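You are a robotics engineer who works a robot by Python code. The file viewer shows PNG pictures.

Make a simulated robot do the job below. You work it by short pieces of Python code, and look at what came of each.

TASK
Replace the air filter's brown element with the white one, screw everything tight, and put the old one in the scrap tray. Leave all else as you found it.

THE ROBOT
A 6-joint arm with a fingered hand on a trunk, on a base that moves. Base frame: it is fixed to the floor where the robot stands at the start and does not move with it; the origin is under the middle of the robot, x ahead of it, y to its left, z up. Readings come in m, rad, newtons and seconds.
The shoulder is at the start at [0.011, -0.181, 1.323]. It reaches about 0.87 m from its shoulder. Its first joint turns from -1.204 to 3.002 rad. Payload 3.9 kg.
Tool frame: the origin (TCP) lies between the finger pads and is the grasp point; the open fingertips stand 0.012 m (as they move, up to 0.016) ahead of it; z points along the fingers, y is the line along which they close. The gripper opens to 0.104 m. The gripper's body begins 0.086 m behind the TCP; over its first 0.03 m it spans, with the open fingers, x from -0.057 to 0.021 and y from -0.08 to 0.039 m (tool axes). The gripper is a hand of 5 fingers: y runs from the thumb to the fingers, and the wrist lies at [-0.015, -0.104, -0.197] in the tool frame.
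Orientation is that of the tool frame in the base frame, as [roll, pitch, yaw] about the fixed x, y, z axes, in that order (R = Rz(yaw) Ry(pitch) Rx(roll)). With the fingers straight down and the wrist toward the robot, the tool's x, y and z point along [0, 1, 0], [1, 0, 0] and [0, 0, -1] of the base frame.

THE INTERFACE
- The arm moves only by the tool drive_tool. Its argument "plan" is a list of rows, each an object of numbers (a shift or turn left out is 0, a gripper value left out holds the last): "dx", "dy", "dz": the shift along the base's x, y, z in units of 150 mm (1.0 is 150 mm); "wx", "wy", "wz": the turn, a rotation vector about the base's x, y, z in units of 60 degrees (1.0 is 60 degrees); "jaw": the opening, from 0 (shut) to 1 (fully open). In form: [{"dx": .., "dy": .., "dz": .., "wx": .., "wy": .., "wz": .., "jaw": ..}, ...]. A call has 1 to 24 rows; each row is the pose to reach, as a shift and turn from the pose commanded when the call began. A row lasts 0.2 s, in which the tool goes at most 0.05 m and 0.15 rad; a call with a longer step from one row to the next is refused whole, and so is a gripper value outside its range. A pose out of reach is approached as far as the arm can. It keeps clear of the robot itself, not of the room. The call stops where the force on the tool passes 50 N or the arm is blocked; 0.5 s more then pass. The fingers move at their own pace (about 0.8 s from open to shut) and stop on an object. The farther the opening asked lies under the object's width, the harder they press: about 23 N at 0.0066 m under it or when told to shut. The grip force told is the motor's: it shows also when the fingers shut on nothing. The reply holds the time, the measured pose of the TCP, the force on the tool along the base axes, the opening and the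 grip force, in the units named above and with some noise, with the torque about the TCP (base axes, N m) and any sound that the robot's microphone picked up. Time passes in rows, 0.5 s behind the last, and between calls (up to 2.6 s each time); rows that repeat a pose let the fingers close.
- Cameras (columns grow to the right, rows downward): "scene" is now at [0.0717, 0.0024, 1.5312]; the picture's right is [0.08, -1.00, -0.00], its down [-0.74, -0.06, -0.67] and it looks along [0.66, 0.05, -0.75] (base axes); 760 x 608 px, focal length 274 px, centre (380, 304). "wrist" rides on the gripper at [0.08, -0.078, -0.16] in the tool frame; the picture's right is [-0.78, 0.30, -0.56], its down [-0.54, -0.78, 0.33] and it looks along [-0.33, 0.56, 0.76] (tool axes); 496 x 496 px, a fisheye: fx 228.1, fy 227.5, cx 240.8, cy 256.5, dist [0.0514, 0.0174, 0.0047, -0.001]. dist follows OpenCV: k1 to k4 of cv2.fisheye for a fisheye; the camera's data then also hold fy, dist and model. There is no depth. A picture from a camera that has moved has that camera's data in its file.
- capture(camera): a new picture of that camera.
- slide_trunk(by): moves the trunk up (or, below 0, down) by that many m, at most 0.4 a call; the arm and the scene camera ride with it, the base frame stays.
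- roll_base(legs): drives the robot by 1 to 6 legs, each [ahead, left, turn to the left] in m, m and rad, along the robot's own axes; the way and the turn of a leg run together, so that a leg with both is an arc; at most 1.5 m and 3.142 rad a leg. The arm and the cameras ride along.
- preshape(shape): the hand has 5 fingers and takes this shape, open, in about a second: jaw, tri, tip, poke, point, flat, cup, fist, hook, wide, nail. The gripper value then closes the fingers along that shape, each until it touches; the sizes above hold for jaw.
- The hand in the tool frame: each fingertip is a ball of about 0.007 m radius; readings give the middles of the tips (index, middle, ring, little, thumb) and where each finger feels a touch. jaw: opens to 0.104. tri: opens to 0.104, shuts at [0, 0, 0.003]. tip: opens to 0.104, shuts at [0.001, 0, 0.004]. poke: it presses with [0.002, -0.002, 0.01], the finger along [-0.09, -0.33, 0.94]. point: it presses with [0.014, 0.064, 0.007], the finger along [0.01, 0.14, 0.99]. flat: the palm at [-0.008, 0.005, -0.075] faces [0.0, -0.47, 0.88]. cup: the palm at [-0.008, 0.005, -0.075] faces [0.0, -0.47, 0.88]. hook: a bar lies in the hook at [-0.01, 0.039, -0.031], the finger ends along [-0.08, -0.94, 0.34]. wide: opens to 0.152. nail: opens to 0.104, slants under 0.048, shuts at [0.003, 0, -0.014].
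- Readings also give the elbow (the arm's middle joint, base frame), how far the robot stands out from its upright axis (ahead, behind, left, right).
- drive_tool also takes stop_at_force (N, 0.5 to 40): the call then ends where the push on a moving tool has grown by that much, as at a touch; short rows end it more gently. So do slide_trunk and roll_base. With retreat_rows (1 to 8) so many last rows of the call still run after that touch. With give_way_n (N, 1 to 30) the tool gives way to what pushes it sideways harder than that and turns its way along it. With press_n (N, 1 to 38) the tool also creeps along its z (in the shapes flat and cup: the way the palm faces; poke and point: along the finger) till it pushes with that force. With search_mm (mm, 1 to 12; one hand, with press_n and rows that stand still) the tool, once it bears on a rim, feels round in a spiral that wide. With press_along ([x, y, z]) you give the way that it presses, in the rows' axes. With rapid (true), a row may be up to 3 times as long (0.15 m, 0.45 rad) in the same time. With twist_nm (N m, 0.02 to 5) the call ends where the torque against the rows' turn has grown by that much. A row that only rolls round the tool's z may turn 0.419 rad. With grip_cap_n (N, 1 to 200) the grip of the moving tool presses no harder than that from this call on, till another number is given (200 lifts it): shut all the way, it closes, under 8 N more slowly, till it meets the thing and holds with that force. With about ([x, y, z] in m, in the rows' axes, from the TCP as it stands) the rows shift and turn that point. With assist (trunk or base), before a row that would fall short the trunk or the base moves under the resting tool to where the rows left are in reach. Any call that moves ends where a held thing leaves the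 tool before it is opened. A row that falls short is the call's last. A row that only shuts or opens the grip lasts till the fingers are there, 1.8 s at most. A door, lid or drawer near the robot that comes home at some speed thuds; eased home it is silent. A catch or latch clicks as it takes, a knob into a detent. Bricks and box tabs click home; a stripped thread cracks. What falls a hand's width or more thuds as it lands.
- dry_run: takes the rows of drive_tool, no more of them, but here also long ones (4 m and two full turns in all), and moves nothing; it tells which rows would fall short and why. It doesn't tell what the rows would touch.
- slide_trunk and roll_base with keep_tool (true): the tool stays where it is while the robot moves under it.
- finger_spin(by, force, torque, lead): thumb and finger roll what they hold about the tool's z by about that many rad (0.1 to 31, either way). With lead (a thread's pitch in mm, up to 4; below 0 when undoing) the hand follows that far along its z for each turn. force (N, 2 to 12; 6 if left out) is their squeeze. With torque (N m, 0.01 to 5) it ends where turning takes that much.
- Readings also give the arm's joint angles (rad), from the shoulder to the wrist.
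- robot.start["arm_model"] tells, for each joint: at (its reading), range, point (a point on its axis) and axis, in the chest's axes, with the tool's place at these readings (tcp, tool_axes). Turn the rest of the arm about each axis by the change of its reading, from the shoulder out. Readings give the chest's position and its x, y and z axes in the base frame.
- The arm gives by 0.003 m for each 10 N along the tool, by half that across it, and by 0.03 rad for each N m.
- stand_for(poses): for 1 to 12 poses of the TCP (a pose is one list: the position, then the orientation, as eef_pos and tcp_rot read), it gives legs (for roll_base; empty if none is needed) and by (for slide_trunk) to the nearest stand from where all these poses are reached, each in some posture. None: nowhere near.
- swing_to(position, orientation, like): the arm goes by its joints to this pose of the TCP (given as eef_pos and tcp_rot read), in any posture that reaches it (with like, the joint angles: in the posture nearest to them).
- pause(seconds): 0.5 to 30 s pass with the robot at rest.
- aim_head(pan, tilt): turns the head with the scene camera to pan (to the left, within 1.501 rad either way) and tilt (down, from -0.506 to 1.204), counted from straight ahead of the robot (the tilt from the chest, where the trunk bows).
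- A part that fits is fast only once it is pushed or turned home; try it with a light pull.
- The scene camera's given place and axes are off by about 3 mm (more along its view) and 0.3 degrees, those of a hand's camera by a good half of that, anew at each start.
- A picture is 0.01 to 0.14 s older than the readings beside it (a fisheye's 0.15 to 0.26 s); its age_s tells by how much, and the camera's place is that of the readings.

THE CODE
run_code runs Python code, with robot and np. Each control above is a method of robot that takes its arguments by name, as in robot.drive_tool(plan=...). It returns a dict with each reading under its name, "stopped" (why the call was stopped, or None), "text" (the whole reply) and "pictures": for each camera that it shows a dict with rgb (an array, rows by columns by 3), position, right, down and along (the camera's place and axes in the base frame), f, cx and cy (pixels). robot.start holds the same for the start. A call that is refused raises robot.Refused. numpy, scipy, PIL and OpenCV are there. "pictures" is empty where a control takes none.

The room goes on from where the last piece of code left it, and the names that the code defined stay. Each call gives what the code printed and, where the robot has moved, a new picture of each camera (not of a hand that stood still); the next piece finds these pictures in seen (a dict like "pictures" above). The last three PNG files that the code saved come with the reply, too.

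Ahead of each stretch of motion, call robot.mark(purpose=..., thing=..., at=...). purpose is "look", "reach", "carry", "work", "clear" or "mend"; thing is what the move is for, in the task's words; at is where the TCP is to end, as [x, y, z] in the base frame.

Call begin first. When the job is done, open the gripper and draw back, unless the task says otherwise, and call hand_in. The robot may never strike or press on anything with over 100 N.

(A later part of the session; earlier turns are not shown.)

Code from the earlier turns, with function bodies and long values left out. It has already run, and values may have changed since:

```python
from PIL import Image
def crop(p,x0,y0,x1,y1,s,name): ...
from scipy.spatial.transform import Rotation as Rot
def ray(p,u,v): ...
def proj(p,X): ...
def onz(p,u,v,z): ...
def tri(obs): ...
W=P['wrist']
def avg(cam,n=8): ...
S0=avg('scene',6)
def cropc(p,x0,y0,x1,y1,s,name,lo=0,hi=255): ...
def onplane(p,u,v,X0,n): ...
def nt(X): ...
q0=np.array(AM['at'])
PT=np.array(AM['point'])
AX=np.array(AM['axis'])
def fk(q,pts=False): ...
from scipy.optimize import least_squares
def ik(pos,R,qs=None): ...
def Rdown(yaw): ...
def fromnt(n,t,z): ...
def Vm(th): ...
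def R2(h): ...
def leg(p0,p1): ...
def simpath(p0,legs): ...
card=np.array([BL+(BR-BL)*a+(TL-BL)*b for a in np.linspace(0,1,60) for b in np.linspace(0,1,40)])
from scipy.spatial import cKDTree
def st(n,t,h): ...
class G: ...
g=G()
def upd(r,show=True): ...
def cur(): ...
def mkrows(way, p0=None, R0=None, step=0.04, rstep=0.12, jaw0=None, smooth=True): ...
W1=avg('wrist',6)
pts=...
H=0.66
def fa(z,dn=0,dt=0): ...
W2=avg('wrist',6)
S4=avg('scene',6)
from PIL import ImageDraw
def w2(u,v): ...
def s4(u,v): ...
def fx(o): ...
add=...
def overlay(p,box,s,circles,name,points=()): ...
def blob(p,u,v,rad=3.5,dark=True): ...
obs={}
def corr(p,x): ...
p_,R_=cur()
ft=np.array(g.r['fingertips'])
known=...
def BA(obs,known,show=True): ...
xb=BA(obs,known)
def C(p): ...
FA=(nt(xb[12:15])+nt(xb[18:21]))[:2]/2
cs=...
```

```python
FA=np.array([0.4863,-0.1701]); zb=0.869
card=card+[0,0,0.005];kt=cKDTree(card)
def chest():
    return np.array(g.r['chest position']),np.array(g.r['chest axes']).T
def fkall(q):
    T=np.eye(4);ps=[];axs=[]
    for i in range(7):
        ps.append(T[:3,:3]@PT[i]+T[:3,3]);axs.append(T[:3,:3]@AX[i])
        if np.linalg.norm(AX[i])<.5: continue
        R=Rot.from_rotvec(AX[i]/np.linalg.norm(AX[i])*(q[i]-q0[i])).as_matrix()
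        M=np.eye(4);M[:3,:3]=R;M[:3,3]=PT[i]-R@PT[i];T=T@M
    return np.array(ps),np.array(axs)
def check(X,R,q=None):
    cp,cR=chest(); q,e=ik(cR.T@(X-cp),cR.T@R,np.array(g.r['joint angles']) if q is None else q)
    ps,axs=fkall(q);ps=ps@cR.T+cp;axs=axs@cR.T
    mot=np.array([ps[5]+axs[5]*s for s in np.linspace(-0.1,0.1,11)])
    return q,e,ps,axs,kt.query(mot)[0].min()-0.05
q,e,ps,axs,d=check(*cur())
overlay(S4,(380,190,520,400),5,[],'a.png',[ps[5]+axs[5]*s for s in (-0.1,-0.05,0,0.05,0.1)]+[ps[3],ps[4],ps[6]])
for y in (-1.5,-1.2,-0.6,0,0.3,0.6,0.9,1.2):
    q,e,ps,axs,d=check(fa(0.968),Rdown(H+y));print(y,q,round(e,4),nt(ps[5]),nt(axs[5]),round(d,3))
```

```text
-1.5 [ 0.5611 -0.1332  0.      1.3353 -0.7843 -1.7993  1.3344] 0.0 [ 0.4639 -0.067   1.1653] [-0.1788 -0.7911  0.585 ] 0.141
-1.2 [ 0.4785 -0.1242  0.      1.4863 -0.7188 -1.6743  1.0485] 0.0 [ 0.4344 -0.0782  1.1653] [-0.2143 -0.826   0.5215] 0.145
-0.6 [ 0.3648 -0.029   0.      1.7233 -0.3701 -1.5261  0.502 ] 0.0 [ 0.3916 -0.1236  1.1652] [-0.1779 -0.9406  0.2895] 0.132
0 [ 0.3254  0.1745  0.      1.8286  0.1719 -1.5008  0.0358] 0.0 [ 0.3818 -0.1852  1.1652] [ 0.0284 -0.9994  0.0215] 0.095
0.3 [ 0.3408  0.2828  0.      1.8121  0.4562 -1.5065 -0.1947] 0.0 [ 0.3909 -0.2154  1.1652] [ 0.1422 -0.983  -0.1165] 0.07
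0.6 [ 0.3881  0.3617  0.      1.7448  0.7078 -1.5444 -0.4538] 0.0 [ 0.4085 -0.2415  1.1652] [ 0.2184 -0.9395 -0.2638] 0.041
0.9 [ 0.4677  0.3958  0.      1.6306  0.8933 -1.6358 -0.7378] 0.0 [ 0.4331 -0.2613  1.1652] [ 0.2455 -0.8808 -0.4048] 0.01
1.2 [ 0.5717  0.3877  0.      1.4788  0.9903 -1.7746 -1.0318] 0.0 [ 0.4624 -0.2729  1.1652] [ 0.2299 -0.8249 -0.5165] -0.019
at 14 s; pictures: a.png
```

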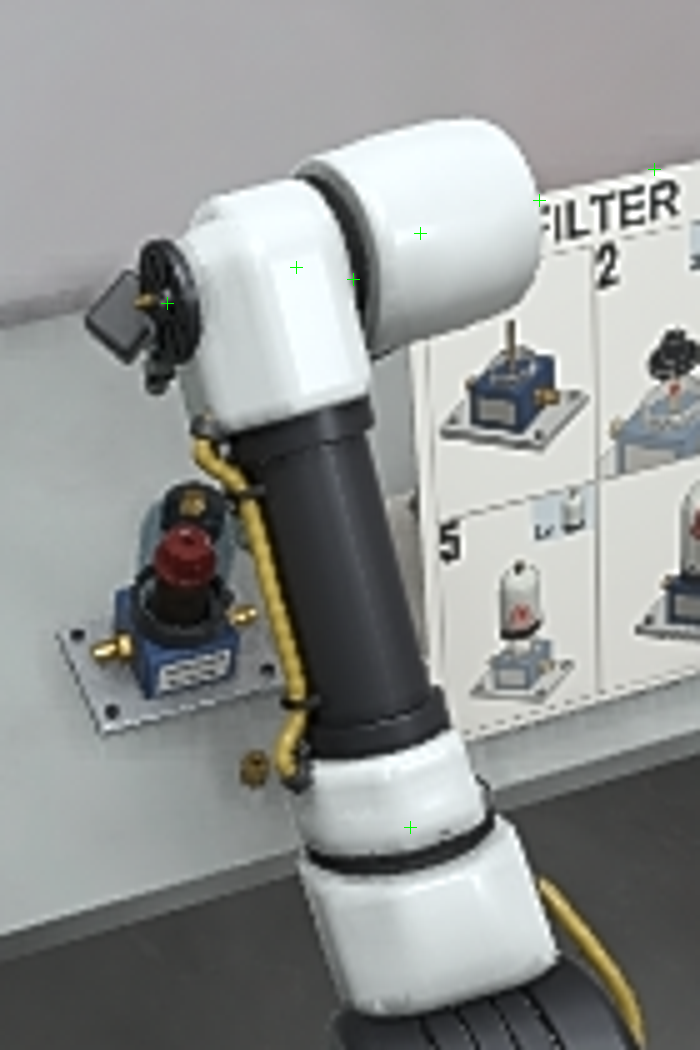

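```python
r=upd(robot.preshape(shape='tri'),False); print(r['fingertips'])
ZG=0.970
g.p=fa(1.04,0.0025,-0.0022);g.R=Rdown(H)   # pose last commanded
g.p=fromnt(0.4888,-0.1723,1.04)
def go(way,show=True,step=0.04,rstep=0.13,hold=0,**kw):
    rows=mkrows(way,g.p,g.R,step,rstep)
    rows+= [dict(rows[-1])]*hold
    r=robot.drive_tool(plan=rows,**kw);upd(r,False)
    if r['stopped'] is None: g.p,g.R=np.array(way[-1][0],float),way[-1][1]
    else: g.p,g.R=cur()
    if show: rep()
    return r
def rep():
    r=g.r;p,R=cur();F_=np.array(r['ft_force']);T_=np.array(r['torque'])
    yaw=(np.arctan2(R[1,1],R[0,1])-H+np.pi)%(2*np.pi)-np.pi
    print('t',r['clock'],'stop',r['stopped'],'ntz',nt(p),'yaw %.3f'%yaw,'zaxis',nt(R[:,2])[:2],'F',nt(F_).round(1),'T',nt(T_).round(2),'open',r['opening'],'grip',r['grasp_force'],{k:v for k,v in r.items() if k not in robot.start and 'joints allow' not in k})
r=go([(fa(1.0),Rdown(H-1.5))],rstep=0.14)
W3=avg('wrist',3)
r=go([(fa(ZG),Rdown(H-1.5))],step=0.01,stop_at_force=4)
print(r['text'])
W4=avg('wrist',4)
cs=[(fa(1.012),0.005),(fa(1.002),0.005),(fa(0.98),0.027,'cyan'),(fa(0.98),0.011,'white'),(fa(0.963),0.018,'white'),(fa(0.925),0.029,'lime')]
overlay(C(W3),(140,230,300,390),6,cs,'a.png');overlay(C(W4),(140,230,300,390),6,cs,'b.png')
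```

```text
[[0.0093, 0.0586, 0.0028], [-0.0088, 0.053, 0.0052], [-0.0248, -0.0069, -0.055], [-0.0353, -0.0092, -0.0611], [0.0, -0.0592, 0.0014]]
t 17.3 stop None ntz [ 0.4859 -0.1702  0.9989] yaw -1.500 zaxis [-0.0018 -0.0027] F [-0.3  0.2 -0.3] T [-0.02 -0.02  0.03] open 0.1018 grip 0.0 {}
t 19.7 stop None ntz [ 0.4864 -0.1686  0.9694] yaw -1.498 zaxis [-0.001   0.0005] F [-0.5  0.6  0.6] T [-0.03 -0.    0.02] open 0.1018 grip 0.0 {}
clock: 19.7
eef_pos: [0.4876, 0.1651, 0.9694]
tcp_rot: [-3.141, 0.001, 0.733]
ft_force: [-0.8, 0.2, 0.6]
torque: [-0.02, -0.02, 0.02]
opening: 0.1018
grasp_force: 0.0
shape: tri
fingertips: [[0.0093, 0.0586, 0.0028], [-0.0081, 0.06, 0.0036], [-0.0248, -0.0069, -0.055], [-0.0353, -0.0092, -0.0611], [0.0, -0.0592, 0.0014]]
joint angles: [0.567, -0.143, 0.0, 1.337, -0.796, -1.806, 1.328]
elbow: [0.1538, 0.0896, 1.0622]
joints allow a turn about the tool's z of: [0.349, -3.142]
trunk travel left (down, up): [-0.425, 0.032]
robot x, y, heading: [-0.0948, 0.0682, 0.645]
stands out: [0.549, 0.311, 0.286, 0.351]
chest position: [-0.1124, 0.0499, 1.322]
chest axes: [[0.7962, 0.605, -0.0047], [-0.605, 0.7962, 0.0018], [0.0048, 0.0015, 1.0]]
head pan, tilt: [-0.3, 0.852]
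at 20 s; pictures: scene, wrist, a.png, b.png
```

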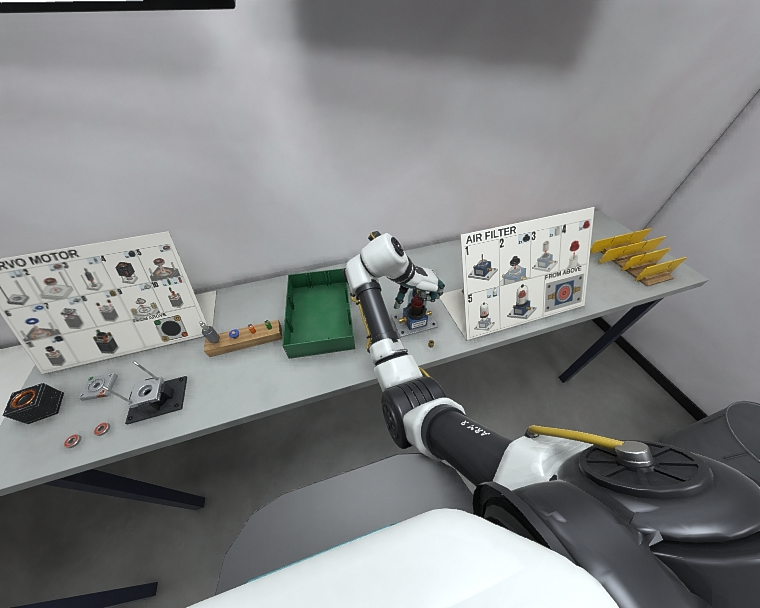

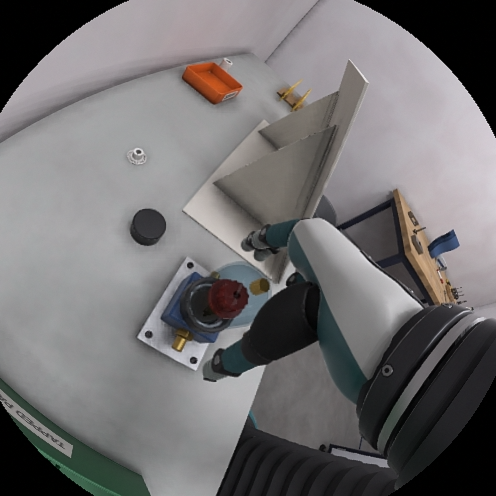

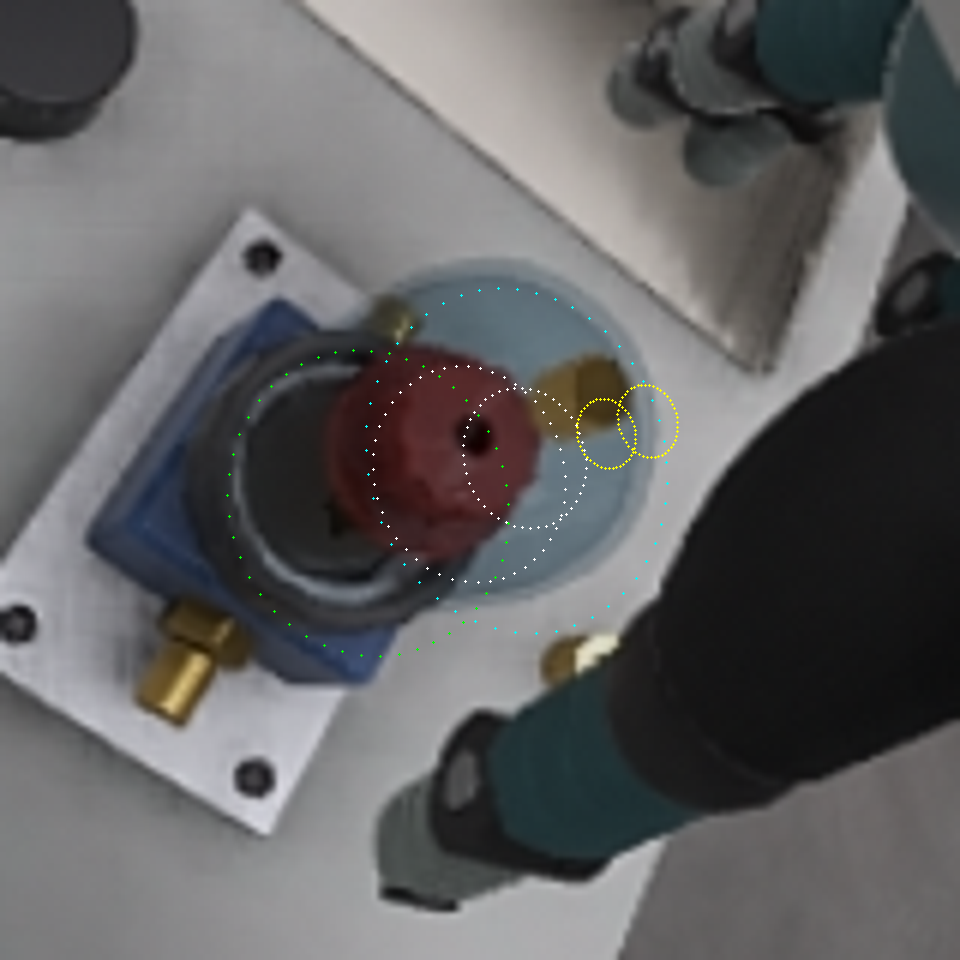

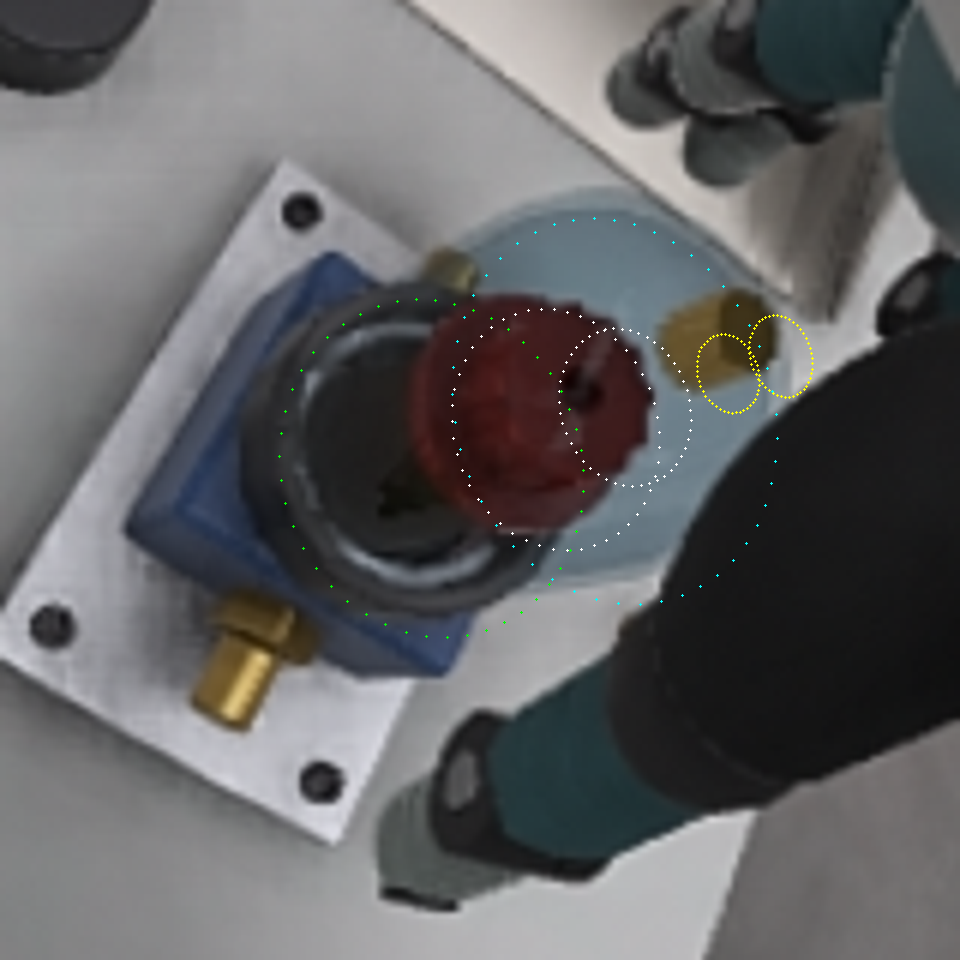

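```python
crop(W4,170,40,270,120,12,'a.png');crop(W3,160,40,280,130,10,'b.png')
def w(p,u,v): return (p,140+u/6-.5,230+v/6-.5)
def wb(p,u,v): return (p,*blob(*w(p,u,v),4.5))
obs['bBL']+=[wb(W3,16,624),wb(W4,52,626)]
obs['bFL']+=[wb(W3,254,779),wb(W4,320,782)]
obs['bBR']=[(S0,345.83,332.13),wb(W3,261,257),wb(W4,300,211)]
obs['red']+=[w(W3,476,436),w(W4,582,388)]
obs['nip']+=[w(W3,580,396),w(W4,718,336)]
xb=BA(obs,known)
xb2=BA(obs,[])
```

```text
scene [ 0.     -0.0032 -0.0017  0.0033  0.0025  0.0038] wrist [-0.0013 -0.0053  0.0032 -0.0068  0.0054 -0.004 ]
[-2.7  1.8 -2.3  0.6  0.2  0.   0.6  0.6  0.1  1.5  0.2 -2.   0.4  0.2  2.9  5.  -2.5 -4.3 -0.2 -0.   0.   0.1 -0.6  1.3 -1.7 -2.6  0.   0.   5.4
  0.8 -3.5 -2.7 -0.3 -0.4  0.1 -0.3  0.2  1.8 -0.2 -1.1 -0.1 -0.   0.5 -0.9  0.3 -0.2  0.2  1.8 -1.1 -1.5  0.4 -0.6  0.2  0.7  0.1 -0.9  0.8  0.9
 -0.9 -0.4 -0.4 -0.2  0.3 -0.7  1.3  1.8  1.  -0.7  0.1 -1.   2.9  2.2 -3.2 -0.3 -0.4 -0.5 -1.2  1.4  0.9  0.5  0.4 -1.1 -0.2  1.   2.6  1.1 -1.9
 -0.8 -0.2  0.6 -1.3  0.8  1.3 -1. ]
bBL [ 0.52   -0.1246  0.8728]
bFL [ 0.4602 -0.1235  0.8728]
bFR [ 0.4592 -0.2233  0.8742]
brass [ 0.3993 -0.1874  0.8785]
cardBL [ 0.3807 -0.293   0.8661]
nip [ 0.4906 -0.1734  1.0042]
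red [ 0.4902 -0.1733  0.9744]
bBR [ 0.5177 -0.2235  0.874 ]
scene [-0.0006 -0.0049 -0.0056  0.0062  0.0038  0.004 ] wrist [ 0.0018 -0.0064  0.0005 -0.0041  0.0066 -0.0035]
[ 0.1 -0.3  1.1  0.4  0.5  1.  -0.1 -0.9  0.6  0.   2.5  5.4 -2.8 -4.1 -0.2 -0.4  0.6 -0.2 -0.2  0.7 -2.  -1.3  0.3 -0.2  4.9  1.1 -3.8 -2.5 -0.3
 -0.3  0.  -0.2  0.5  1.  -0.3 -0.6 -0.3  0.3  0.6 -0.9  0.3 -0.1  0.5  0.9 -1.2 -1.   0.3 -0.3  0.2  0.9  0.3 -1.   0.9  0.3 -1.1  0.2 -0.6 -0.2
  0.2 -0.7  1.3  0.7  0.4  0.2 -0.1 -0.8  2.7  2.2 -2.9 -0.8 -0.6 -0.5 -1.3  1.2  1.  -0.5 -0.1 -0.1 -0.3  1.1  2.4  1.1 -1.7 -1.2 -0.3  0.8 -1.4
  0.9  1.4 -1.2]
bBL [ 0.5198 -0.1252  0.8796]
bFL [ 0.4605 -0.1242  0.879 ]
bFR [ 0.4603 -0.2243  0.8782]
brass [ 0.4002 -0.1883  0.8823]
cardBL [ 0.3817 -0.2941  0.8695]
nip [ 0.4906 -0.1735  1.0097]
red [ 0.4902 -0.1734  0.9802]
bBR [ 0.5174 -0.2238  0.8801]
at 20 s; pictures: a.png, b.png
```

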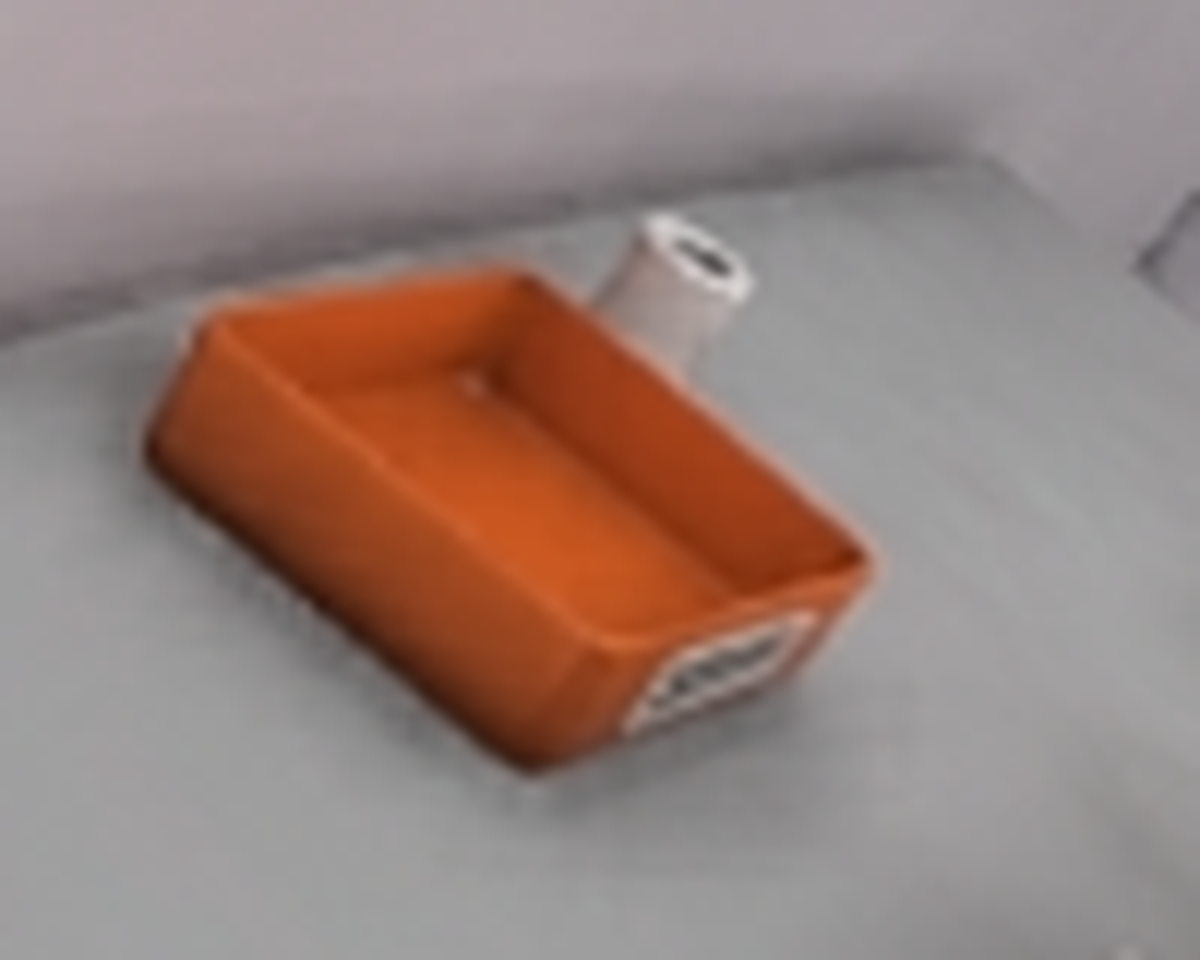

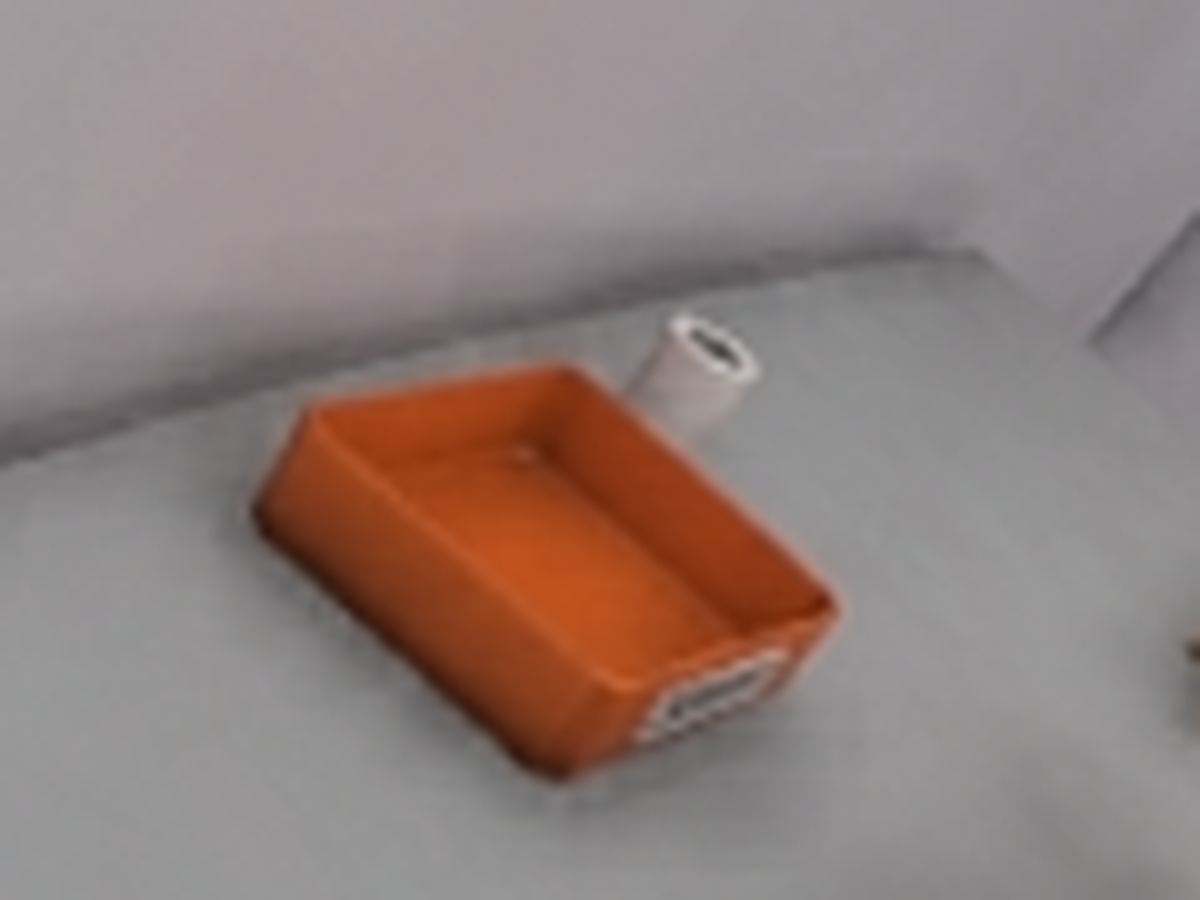

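```python
W5=avg('wrist',6);S5=avg('scene',6)
print(W4['position'],W5['position'],W3['position'],W4['along'],W5['along'])
for k,(u,v) in dict(bBL=(52,626),bFL=(320,782),bBR=(300,211)).items(): print(k,wb(W4,u,v)[1:],wb(W5,u,v)[1:])
p_,R_=cur();print(R_.T@(W5['position']-p_),R_.T@W5['along'],R_.T@W5['right'])
print(g.R.T@(W5['position']-g.p),g.R.T@W5['along'],g.R.T@W5['right'])
print(g.R.T@(W3['position']-fa(1.0)),g.R.T@W3['along'],g.R.T@W3['right'])
R2_=Rdown(H);print(R2_.T@(W2['position']-fromnt(0.4888,-0.1723,1.04)),R2_.T@W2['along'],R2_.T@W2['right'])
R2_=Rdown(0);print(R2_.T@(W['position']-robot.start['eef_pos']),R2_.T@W['along'],R2_.T@W['right'])
for k in obs: obs[k]=[o for o in obs[k] if o[0] is not W3 and o[0] is not W4]
obs['bBL']+=[wb(W5,52,626)];obs['bFL']+=[wb(W5,320,782)];obs['bBR']+=[wb(W5,300,211)]
obs['red']+=[w(W5,582,388)];obs['nip']+=[w(W5,718,336)]
xb2=BA(obs,[]);xb=BA(obs,known)
for n,(u,v,z) in dict(el=(170+700/12,40+258/12,0.91),c1=(170+535/12,40+775/12,0.867),c2=(170+145/12,40+455/12,0.867),c3=(170+800/12,40+680/12,0.867),t1=(170+590/12,40+640/12,0.9),t2=(170+880/12,40+565/12,0.9),t3=(170+515/12,40+265/12,0.9),t4=(170+200/12,40+320/12,0.9)).items():
    print(n,nt(onz(C(W5),u-.5,v-.5,z)))
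crop(W5,0,0,496,496,2.4,'a.png')
```

```text
[0.4935 0.2758 1.1301] [0.4935 0.2758 1.1301] [0.4965 0.2762 1.1593] [ 0.1218 -0.6381 -0.7603] [ 0.1218 -0.6381 -0.7603]
bBL (np.float64(148.35882673777346), np.float64(334.1215077874068)) (np.float64(148.35688154408984), np.float64(334.1216601488583))
bFL (np.float64(193.08068968446088), np.float64(359.9638170467575)) (np.float64(193.08161723030418), np.float64(359.96350239596035))
bBR (np.float64(189.7769899900644), np.float64(264.86215216994594)) (np.float64(189.77758615969995), np.float64(264.85902384276363))
[ 0.0783 -0.0784 -0.1607] [-0.3357  0.5562  0.7603] [-0.7754  0.2952 -0.5583]
[ 0.0785 -0.08   -0.1601] [-0.3352  0.5565  0.7603] [-0.7742  0.2973 -0.5589]
[ 0.081  -0.0783 -0.1593] [-0.337   0.5563  0.7596] [-0.7758  0.2931 -0.5588]
[ 0.0788 -0.0778 -0.1608] [-0.3328  0.5537  0.7633] [-0.7769  0.2977 -0.5547]
[ 0.0804 -0.0782 -0.1594] [-0.3329  0.5557  0.7619] [-0.7768  0.2965 -0.5557]
scene [ 0.0002 -0.0043 -0.0056  0.006   0.0018  0.0036] wrist [ 0.0016 -0.0053 -0.0011 -0.0005  0.0041 -0.0027]
[-0.4 -0.   0.6  0.2  0.3  1.  -0.9 -1.2  0.2  0.1  0.2 -0.5 -0.1 -0.4  0.7 -0.2  0.4  1.2 -1.7 -1.   0.5 -0.3 -0.  -0.6 -0.4 -0.2 -0.  -0.3  0.8
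  1.2 -0.4 -0.7 -0.2  0.2  0.6 -0.8  0.2 -0.1  0.7  1.1 -1.4 -1.1  0.4 -0.3 -0.4  0.7  0.3 -0.6  1.1  0.2 -1.1  0.2 -0.3 -0.1  0.3 -0.7  1.7  0.9
 -0.2 -0.2  0.2 -0.8 -0.5  1.  -0.3 -0.5 -1.1  1.3  1.6 -0.2 -0.2 -0.5 -0.   1.1  0.3  0.1 -0.4  0.6  0.1 -0.3]
bBL [ 0.5188 -0.1233  0.8801]
bFL [ 0.4594 -0.1232  0.8796]
bFR [ 0.4594 -0.2229  0.8785]
brass [ 0.3993 -0.187   0.8828]
cardBL [ 0.3812 -0.292   0.871 ]
nip [ 0.4897 -0.1727  1.0096]
red [ 0.4896 -0.1727  0.9798]
bBR [ 0.5184 -0.2231  0.8784]
scene [ 0.0007 -0.0027 -0.002   0.0033  0.0009  0.0034] wrist [-0.001  -0.0044  0.0018 -0.0038  0.0026 -0.0033]
[-2.4  1.7 -1.8 -0.4 -0.3  0.3  0.2  0.4 -0.1  1.3 -0.6 -2.2  0.   0.3  0.7 -0.7 -0.  -0.1  0.3  0.   0.1  1.6 -1.4 -2.1  0.4 -0.1  0.5 -0.9 -0.4
 -0.3  0.  -0.4  0.5  1.9 -0.4 -1.1 -0.1 -0.   0.5 -0.8  0.2 -0.2  0.5  1.8 -1.3 -1.5  0.5 -0.6 -0.3  0.5  0.1 -0.6  1.1  0.8 -0.9 -0.3 -0.1 -0.1
  0.5 -0.7  1.7  1.9  0.4 -0.8  0.3 -1.  -0.6  1.5 -0.1 -0.4 -1.1  1.4  1.5  0.6  0.3 -1.2  0.1  1.1  0.3  0.4 -0.4  0.5  0.1 -0.2]
bBL [ 0.5188 -0.1229  0.874 ]
bFL [ 0.459  -0.1227  0.874 ]
bFR [ 0.4584 -0.2221  0.8749]
brass [ 0.3984 -0.1863  0.8793]
cardBL [ 0.3802 -0.2912  0.8676]
nip [ 0.4897 -0.1726  1.0045]
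red [ 0.4895 -0.1726  0.9746]
bBR [ 0.5186 -0.2228  0.8728]
el [ 0.7544 -0.7495  0.91  ]
c1 [ 0.6769 -0.5811  0.867 ]
c2 [ 0.7788 -0.586   0.867 ]
c3 [ 0.6666 -0.696   0.867 ]
t1 [ 0.6807 -0.573   0.9   ]
t2 [ 0.668  -0.6958  0.9   ]
t3 [ 0.7731 -0.6986  0.9   ]
t4 [ 0.7785 -0.5788  0.9   ]
at 20 s; pictures: a.png
```

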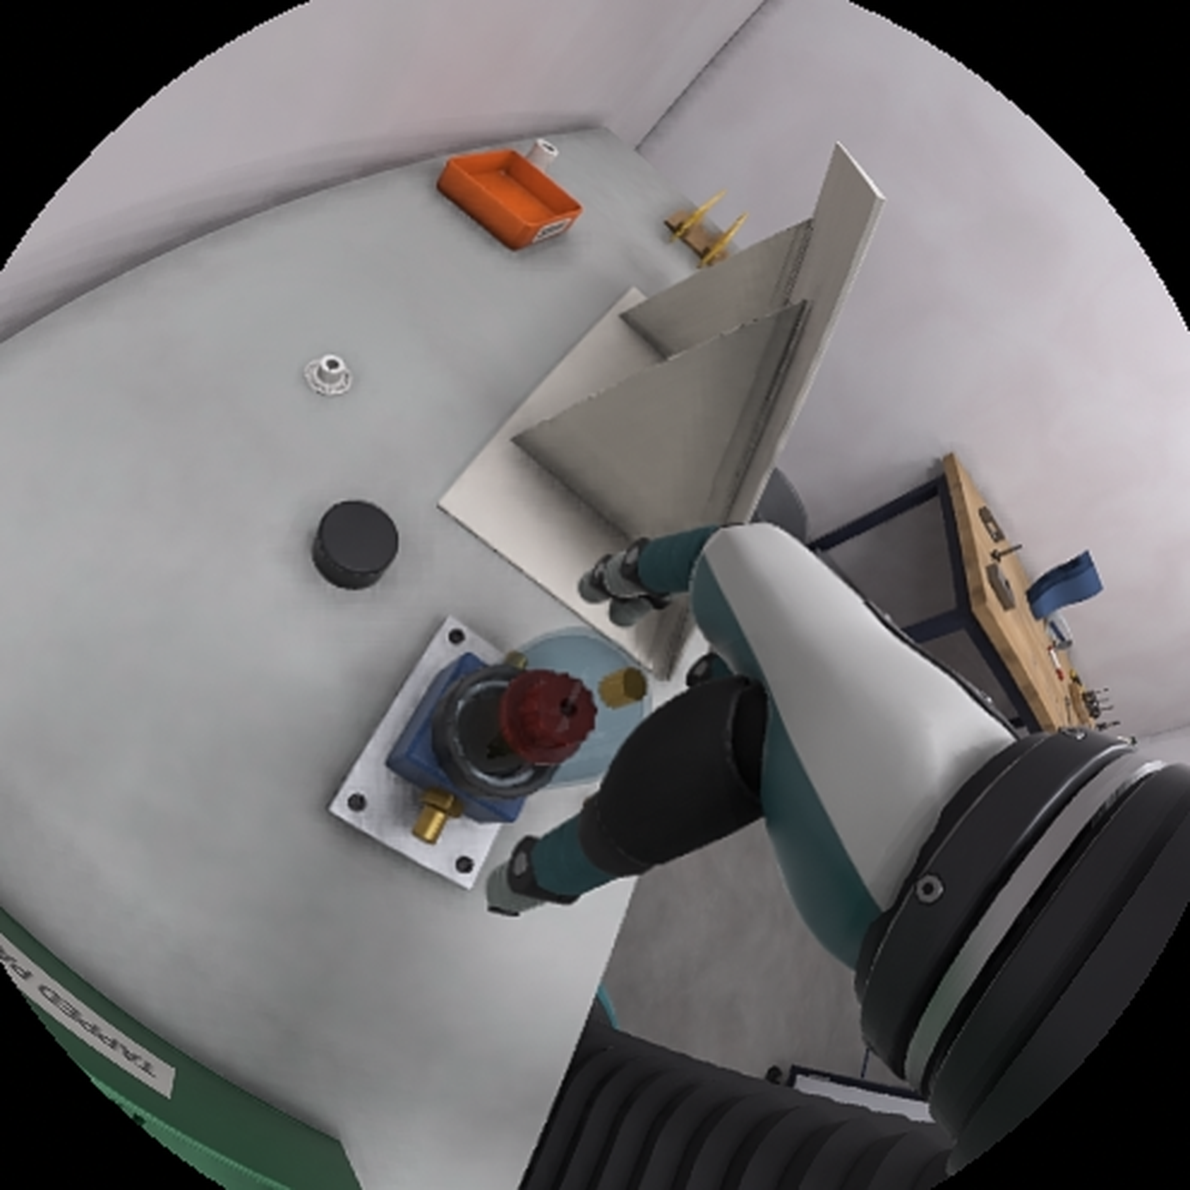

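```python
FA=np.array([0.4895,-0.1727])
robot.mark(purpose='work',thing="air filter's clear bowl",at=fa(ZG).tolist())
Y0,Y1=-1.5,0.75
r=go([(fa(ZG),Rdown(H+Y0),0.7),(fa(ZG),Rdown(H+Y0),0.0)],hold=2)
print(r['text'])
```

```text
t 22.8 stop None ntz [ 0.4895 -0.171   0.9687] yaw -1.497 zaxis [-0.0049 -0.001 ] F [ 0.4 -1.3 -0.1] T [-0.01 -0.    0.06] open 0.0428 grip 22.9 {'mean force': [0.61, -1.07, 0.17], 'touch': [[0.007, 0.0265, 0.0038], [-0.0087, 0.0266, 0.0039], None, None, [0.001, -0.0264, 0.003]]}
clock: 22.8
eef_pos: [0.4915, 0.1651, 0.9687]
tcp_rot: [3.141, 0.005, 0.734]
ft_force: [1.1, -0.8, -0.1]
mean force: [0.61, -1.07, 0.17]
torque: [-0.01, -0.01, 0.06]
opening: 0.0428
grasp_force: 22.9
shape: tri
fingertips: [[0.0086, 0.0298, 0.0037], [-0.009, 0.0301, 0.0041], [-0.0251, -0.0072, -0.0609], [-0.0363, -0.0071, -0.0668], [0.0001, -0.0298, 0.0035]]
touch: [[0.007, 0.0265, 0.0038], [-0.0087, 0.0266, 0.0039], -, -, [0.001, -0.0264, 0.003]]
joint angles: [0.574, -0.136, 0.0, 1.323, -0.789, -1.799, 1.332]
elbow: [0.1596, 0.0914, 1.0624]
joints allow a turn about the tool's z of: [0.349, -3.142]
trunk travel left (down, up): [-0.425, 0.032]
robot x, y, heading: [-0.0948, 0.0682, 0.645]
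stands out: [0.552, 0.311, 0.286, 0.343]
chest position: [-0.1125, 0.0497, 1.3217]
chest axes: [[0.7962, 0.605, -0.0049], [-0.605, 0.7963, 0.0022], [0.0052, 0.0013, 1.0]]
head pan, tilt: [-0.3, 0.852]
at 23 s; pictures: scene, wrist
```

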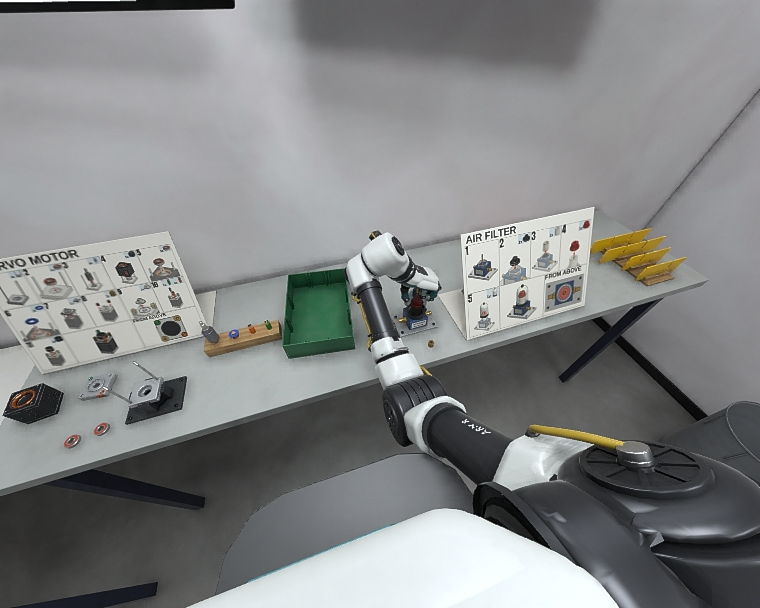

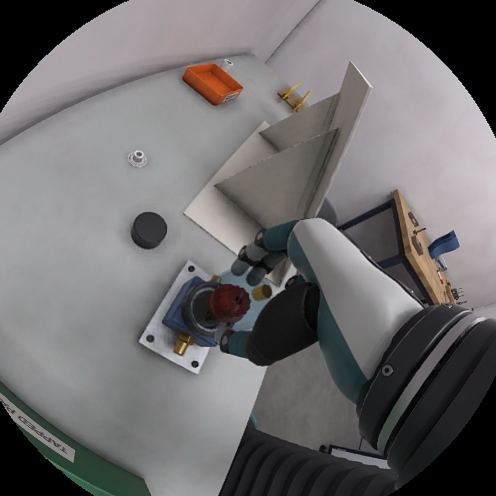

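```python
r=go([(fa(ZG),Rdown(H+Y0+0.1))],rstep=0.05,twist_nm=1.5)
r=go([(fa(ZG),Rdown(H+Y0+0.3))],rstep=0.1,twist_nm=1.5)
if r['stopped'] is None:
    r=go([(fa(ZG+0.001),Rdown(H+Y1))],rstep=0.3,hold=1,twist_nm=1.5)
print(r['fingertips'])
```

```text
t 23.7 stop None ntz [ 0.4891 -0.1726  0.9692] yaw -1.404 zaxis [-0.0072  0.0004] F [-2.  -2.1 -0.2] T [ 0.    0.02 -0.23] open 0.0427 grip 23.0 {'touch': [[0.0078, 0.0259, 0.0045], [-0.0078, 0.0244, 0.0036], None, None, [0.0027, -0.0251, 0.0031]]}
t 24.6 stop None ntz [ 0.4889 -0.1711  0.969 ] yaw -1.207 zaxis [-0.0065  0.0003] F [-2.9 -1.5  0.5] T [-0.   -0.02 -0.25] open 0.0422 grip 23.1 {'touch': [[0.008, 0.027, 0.0041], [-0.0079, 0.0246, 0.0025], None, None, [0.0022, -0.0261, 0.0026]]}
t 26.4 stop None ntz [ 0.4902 -0.1714  0.9701] yaw 0.752 zaxis [0.0041 0.0038] F [0.2 0.4 0.5] T [-0.03 -0.   -0.02] open 0.0418 grip 23.4 {'touch': [[0.0088, 0.0254, 0.0033], [-0.0083, 0.025, 0.0034], None, None, [-0.001, -0.027, 0.0036]]}
[[0.0086, 0.0294, 0.0041], [-0.0089, 0.0292, 0.0023], [-0.025, -0.0047, -0.0641], [-0.0369, -0.0065, -0.0697], [-0.0022, -0.031, 0.0028]]
at 26 s; pictures: scene, wrist
```

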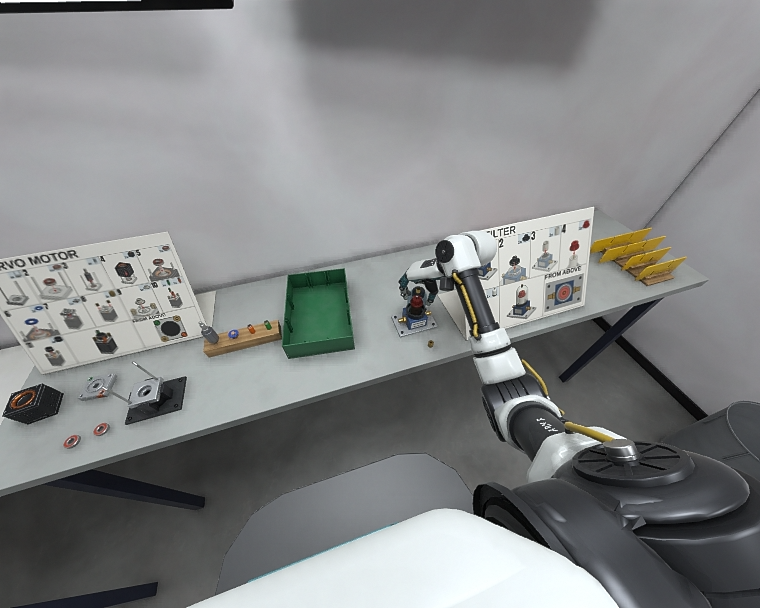

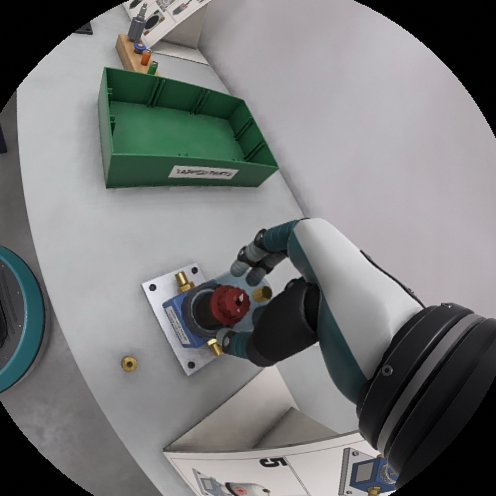

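```python
W6=seen['wrist'];S6=seen['scene']
zc=ZG+0.001; tot=2.25
def regrip(z,y,jo=0.68):
    # open, turn back, close
    p0_,R0_=g.p,g.R
    return go([(p0_,R0_,jo),(fa(z),Rdown(H+y),jo),(fa(z),Rdown(H+y),0.0)],rstep=0.38,show=False)
for k in range(3):
    r=regrip(zc,Y0); f0=r['ft_force'][2]
    r=go([(fa(zc+0.0028),Rdown(H+Y1))],rstep=0.33,hold=2,twist_nm=1.0)
    tot+=2.25;zc+=0.001
    print('total',tot,'f0',f0,'pull',r['mean force'][2])
    if r['stopped'] or r['mean force'][2]>-1.5: break
```

```text
t 32.4 stop None ntz [ 0.49   -0.173   0.9722] yaw 0.754 zaxis [0.0012 0.0011] F [ 2.1 -3.2 -4.8] T [-0.06  0.06 -0.05] open 0.0417 grip 23.2 {'mean force': [2.23, -0.62, -3.55], 'touch': [[0.009, 0.0255, 0.0038], [-0.0077, 0.0243, 0.0049], None, None, [0.0016, -0.0264, 0.0028]]}
total 4.5 f0 0.2 pull -3.55
t 38.8 stop None ntz [ 0.4901 -0.1741  0.9712] yaw 0.757 zaxis [ 0.0037 -0.0048] F [ 4.6 -3.5 -4.4] T [-0.06 -0.   -0.05] open 0.0422 grip 23.1 {'mean force': [3.34, -0.5, -3.61], 'touch': [[0.0075, 0.0264, 0.0039], [-0.0079, 0.0264, 0.0042], None, None, [0.0014, -0.0252, 0.0027]]}
total 6.75 f0 0.9 pull -3.61
t 46.0 stop None ntz [ 0.4909 -0.1717  0.9738] yaw 0.756 zaxis [ 0.0039 -0.0018] F [ 2.5 -2.1 -4.4] T [-0.   -0.02 -0.05] open 0.0413 grip 22.9 {'mean force': [2.38, 0.31, -3.61], 'touch': [[0.0073, 0.0253, 0.0043], [-0.0084, 0.0253, 0.0042], None, None, [0.0009, -0.0267, 0.0027]]}
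total 9.0 f0 1.0 pull -3.61
at 46 s; pictures: scene, wrist
```

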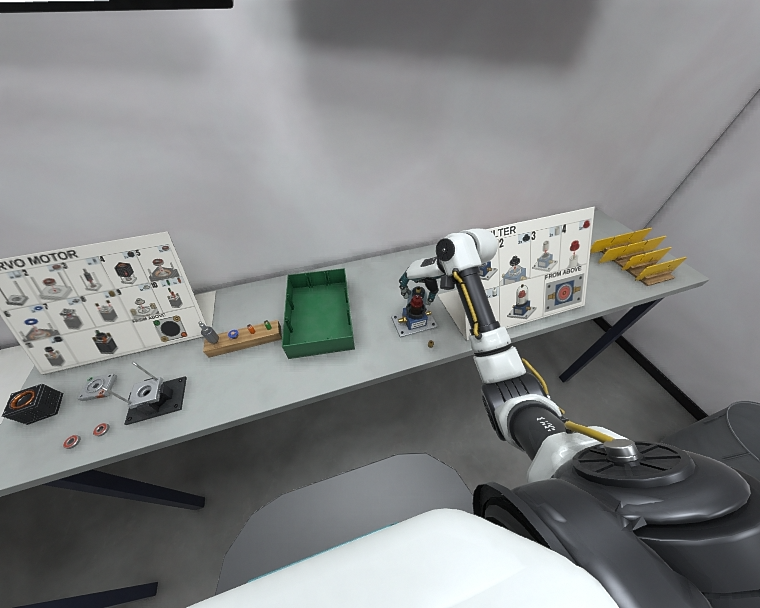

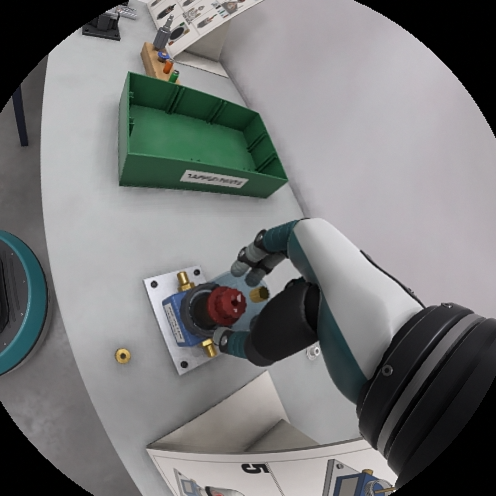

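```python
W7=seen['wrist']
B={k:xb[12+3*i:15+3*i] for i,k in enumerate(obs)}
for Wx in (W6,W7):
    print(Wx['age_s'],Wx['position'],[ (proj(C(Wx),B[k])[0].round(1),np.round(blob(Wx,*proj(C(Wx),B[k])[0],5),1)) for k in ('bBL','bFL','bFR')])
for k in range(3):
    r=regrip(zc,Y0); f0=r['ft_force'][2]
    r=go([(fa(zc+0.0028),Rdown(H+Y1))],rstep=0.33,hold=2,twist_nm=1.0)
    tot+=2.25;zc+=0.001
    print('total',tot,'f0',f0,'pull',r['mean force'][2])
    if r['stopped'] or r['mean force'][2]>-1.5: break
```

```text
0.229 [0.4012 0.1    1.1291] [(array([199. , 271.8]), array([194.2, 270. ])), (array([155.2, 283.8]), array([152.2, 287. ])), (array([185.7, 365.8]), array([191. , 364.5]))]
0.23 [0.4002 0.0995 1.1339] [(array([197.6, 272.9]), array([196.6, 272. ])), (array([154.5, 284.6]), array([153.7, 283.9])), (array([184. , 365.4]), array([183.9, 364.2]))]
t 52.3 stop None ntz [ 0.4921 -0.1727  0.9748] yaw 0.758 zaxis [ 0.0032 -0.0025] F [ 3.  -3.  -6.2] T [-0.01 -0.03 -0.01] open 0.0407 grip 23.1 {'mean force': [2.96, -1.13, -4.42], 'touch': [[0.0085, 0.0261, 0.004], [-0.0082, 0.0255, 0.0041], None, None, [0.0003, -0.0262, 0.0032]]}
total 11.25 f0 0.6 pull -4.42
t 58.9 stop None ntz [ 0.491  -0.1719  0.9762] yaw 0.751 zaxis [ 0.0043 -0.0055] F [ 1.9 -3.  -5.3] T [-0.04  0.   -0.03] open 0.0423 grip 22.9 {'mean force': [2.42, -1.3, -3.58], 'touch': [[0.0082, 0.0263, 0.0041], [-0.0078, 0.0256, 0.0039], None, None, [0.0013, -0.0272, 0.0028]]}
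total 13.5 f0 0.0 pull -3.58
t 65.6 stop None ntz [ 0.4912 -0.172   0.9766] yaw 0.756 zaxis [ 0.0039 -0.0004] F [ 3.1 -3.5 -3.7] T [-0.01 -0.02 -0.04] open 0.0408 grip 23.3 {'mean force': [3.08, -0.75, -2.71], 'touch': [[0.0077, 0.0242, 0.0032], [-0.0081, 0.0243, 0.0044], None, None, [0.0013, -0.0273, 0.003]]}
total 15.75 f0 0.9 pull -2.71
at 66 s; pictures: scene, wrist
```

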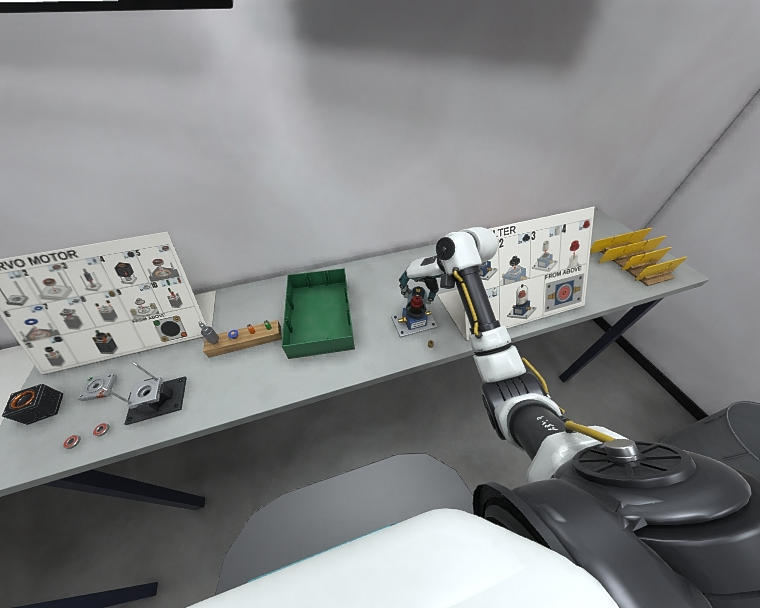

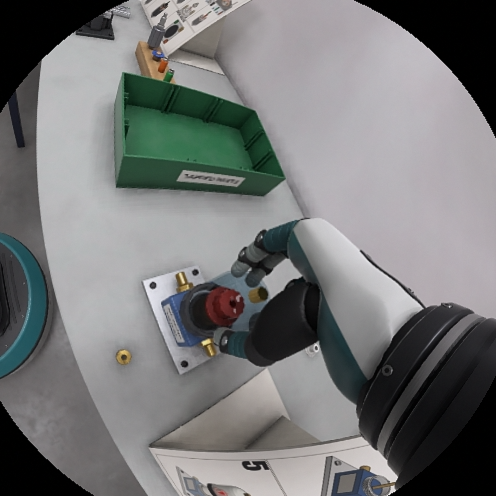

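```python
W8=seen['wrist']
ims=[Image.fromarray(x['rgb']).crop((150,260,290,370)).resize((980,770),Image.BICUBIC) for x in (W7,W8)]
ims[0].save('a.png');ims[1].save('b.png')
crop(seen['scene'],395,275,445,340,16,'c.png')
def nipc(p,u,v):
    a=p['rgb'].astype(float);yy,xx=np.mgrid[int(v-14):int(v+15),int(u-14):int(u+15)];s=a[yy,xx]
    m=(s[...,0]-s[...,2]>25)&(s[...,1]-s[...,2]>15)
    return xx[m].mean(),yy[m].mean(),m.sum()
def zaxis(p,u,v):
    o,d=ray(p,u,v);A=fa(0);s=((A-o)[:2]@d[:2])/(d[:2]@d[:2]);X=o+s*d;return X[2],np.cross(d[:2],(A-o)[:2])/np.linalg.norm(d[:2])
for Wx,uv in ((W5,(259,286)),(W7,(259,294)),(W8,(257,294))):
    c=nipc(Wx,*uv);print(c,zaxis(C(Wx),*c[:2]))
```

```text
(np.float64(258.8164251207729), np.float64(286.2028985507246), np.int64(207)) (np.float64(1.0041595550675202), np.float64(-6.695527557006339e-05))
(np.float64(256.6645569620253), np.float64(294.7911392405063), np.int64(158)) (np.float64(1.0024612978925478), np.float64(-0.002369596586252312))
(np.float64(255.29931972789115), np.float64(295.4013605442177), np.int64(147)) (np.float64(1.0051689321047377), np.float64(-0.0022332553561146035))
at 66 s; pictures: a.png, b.png, c.png
```

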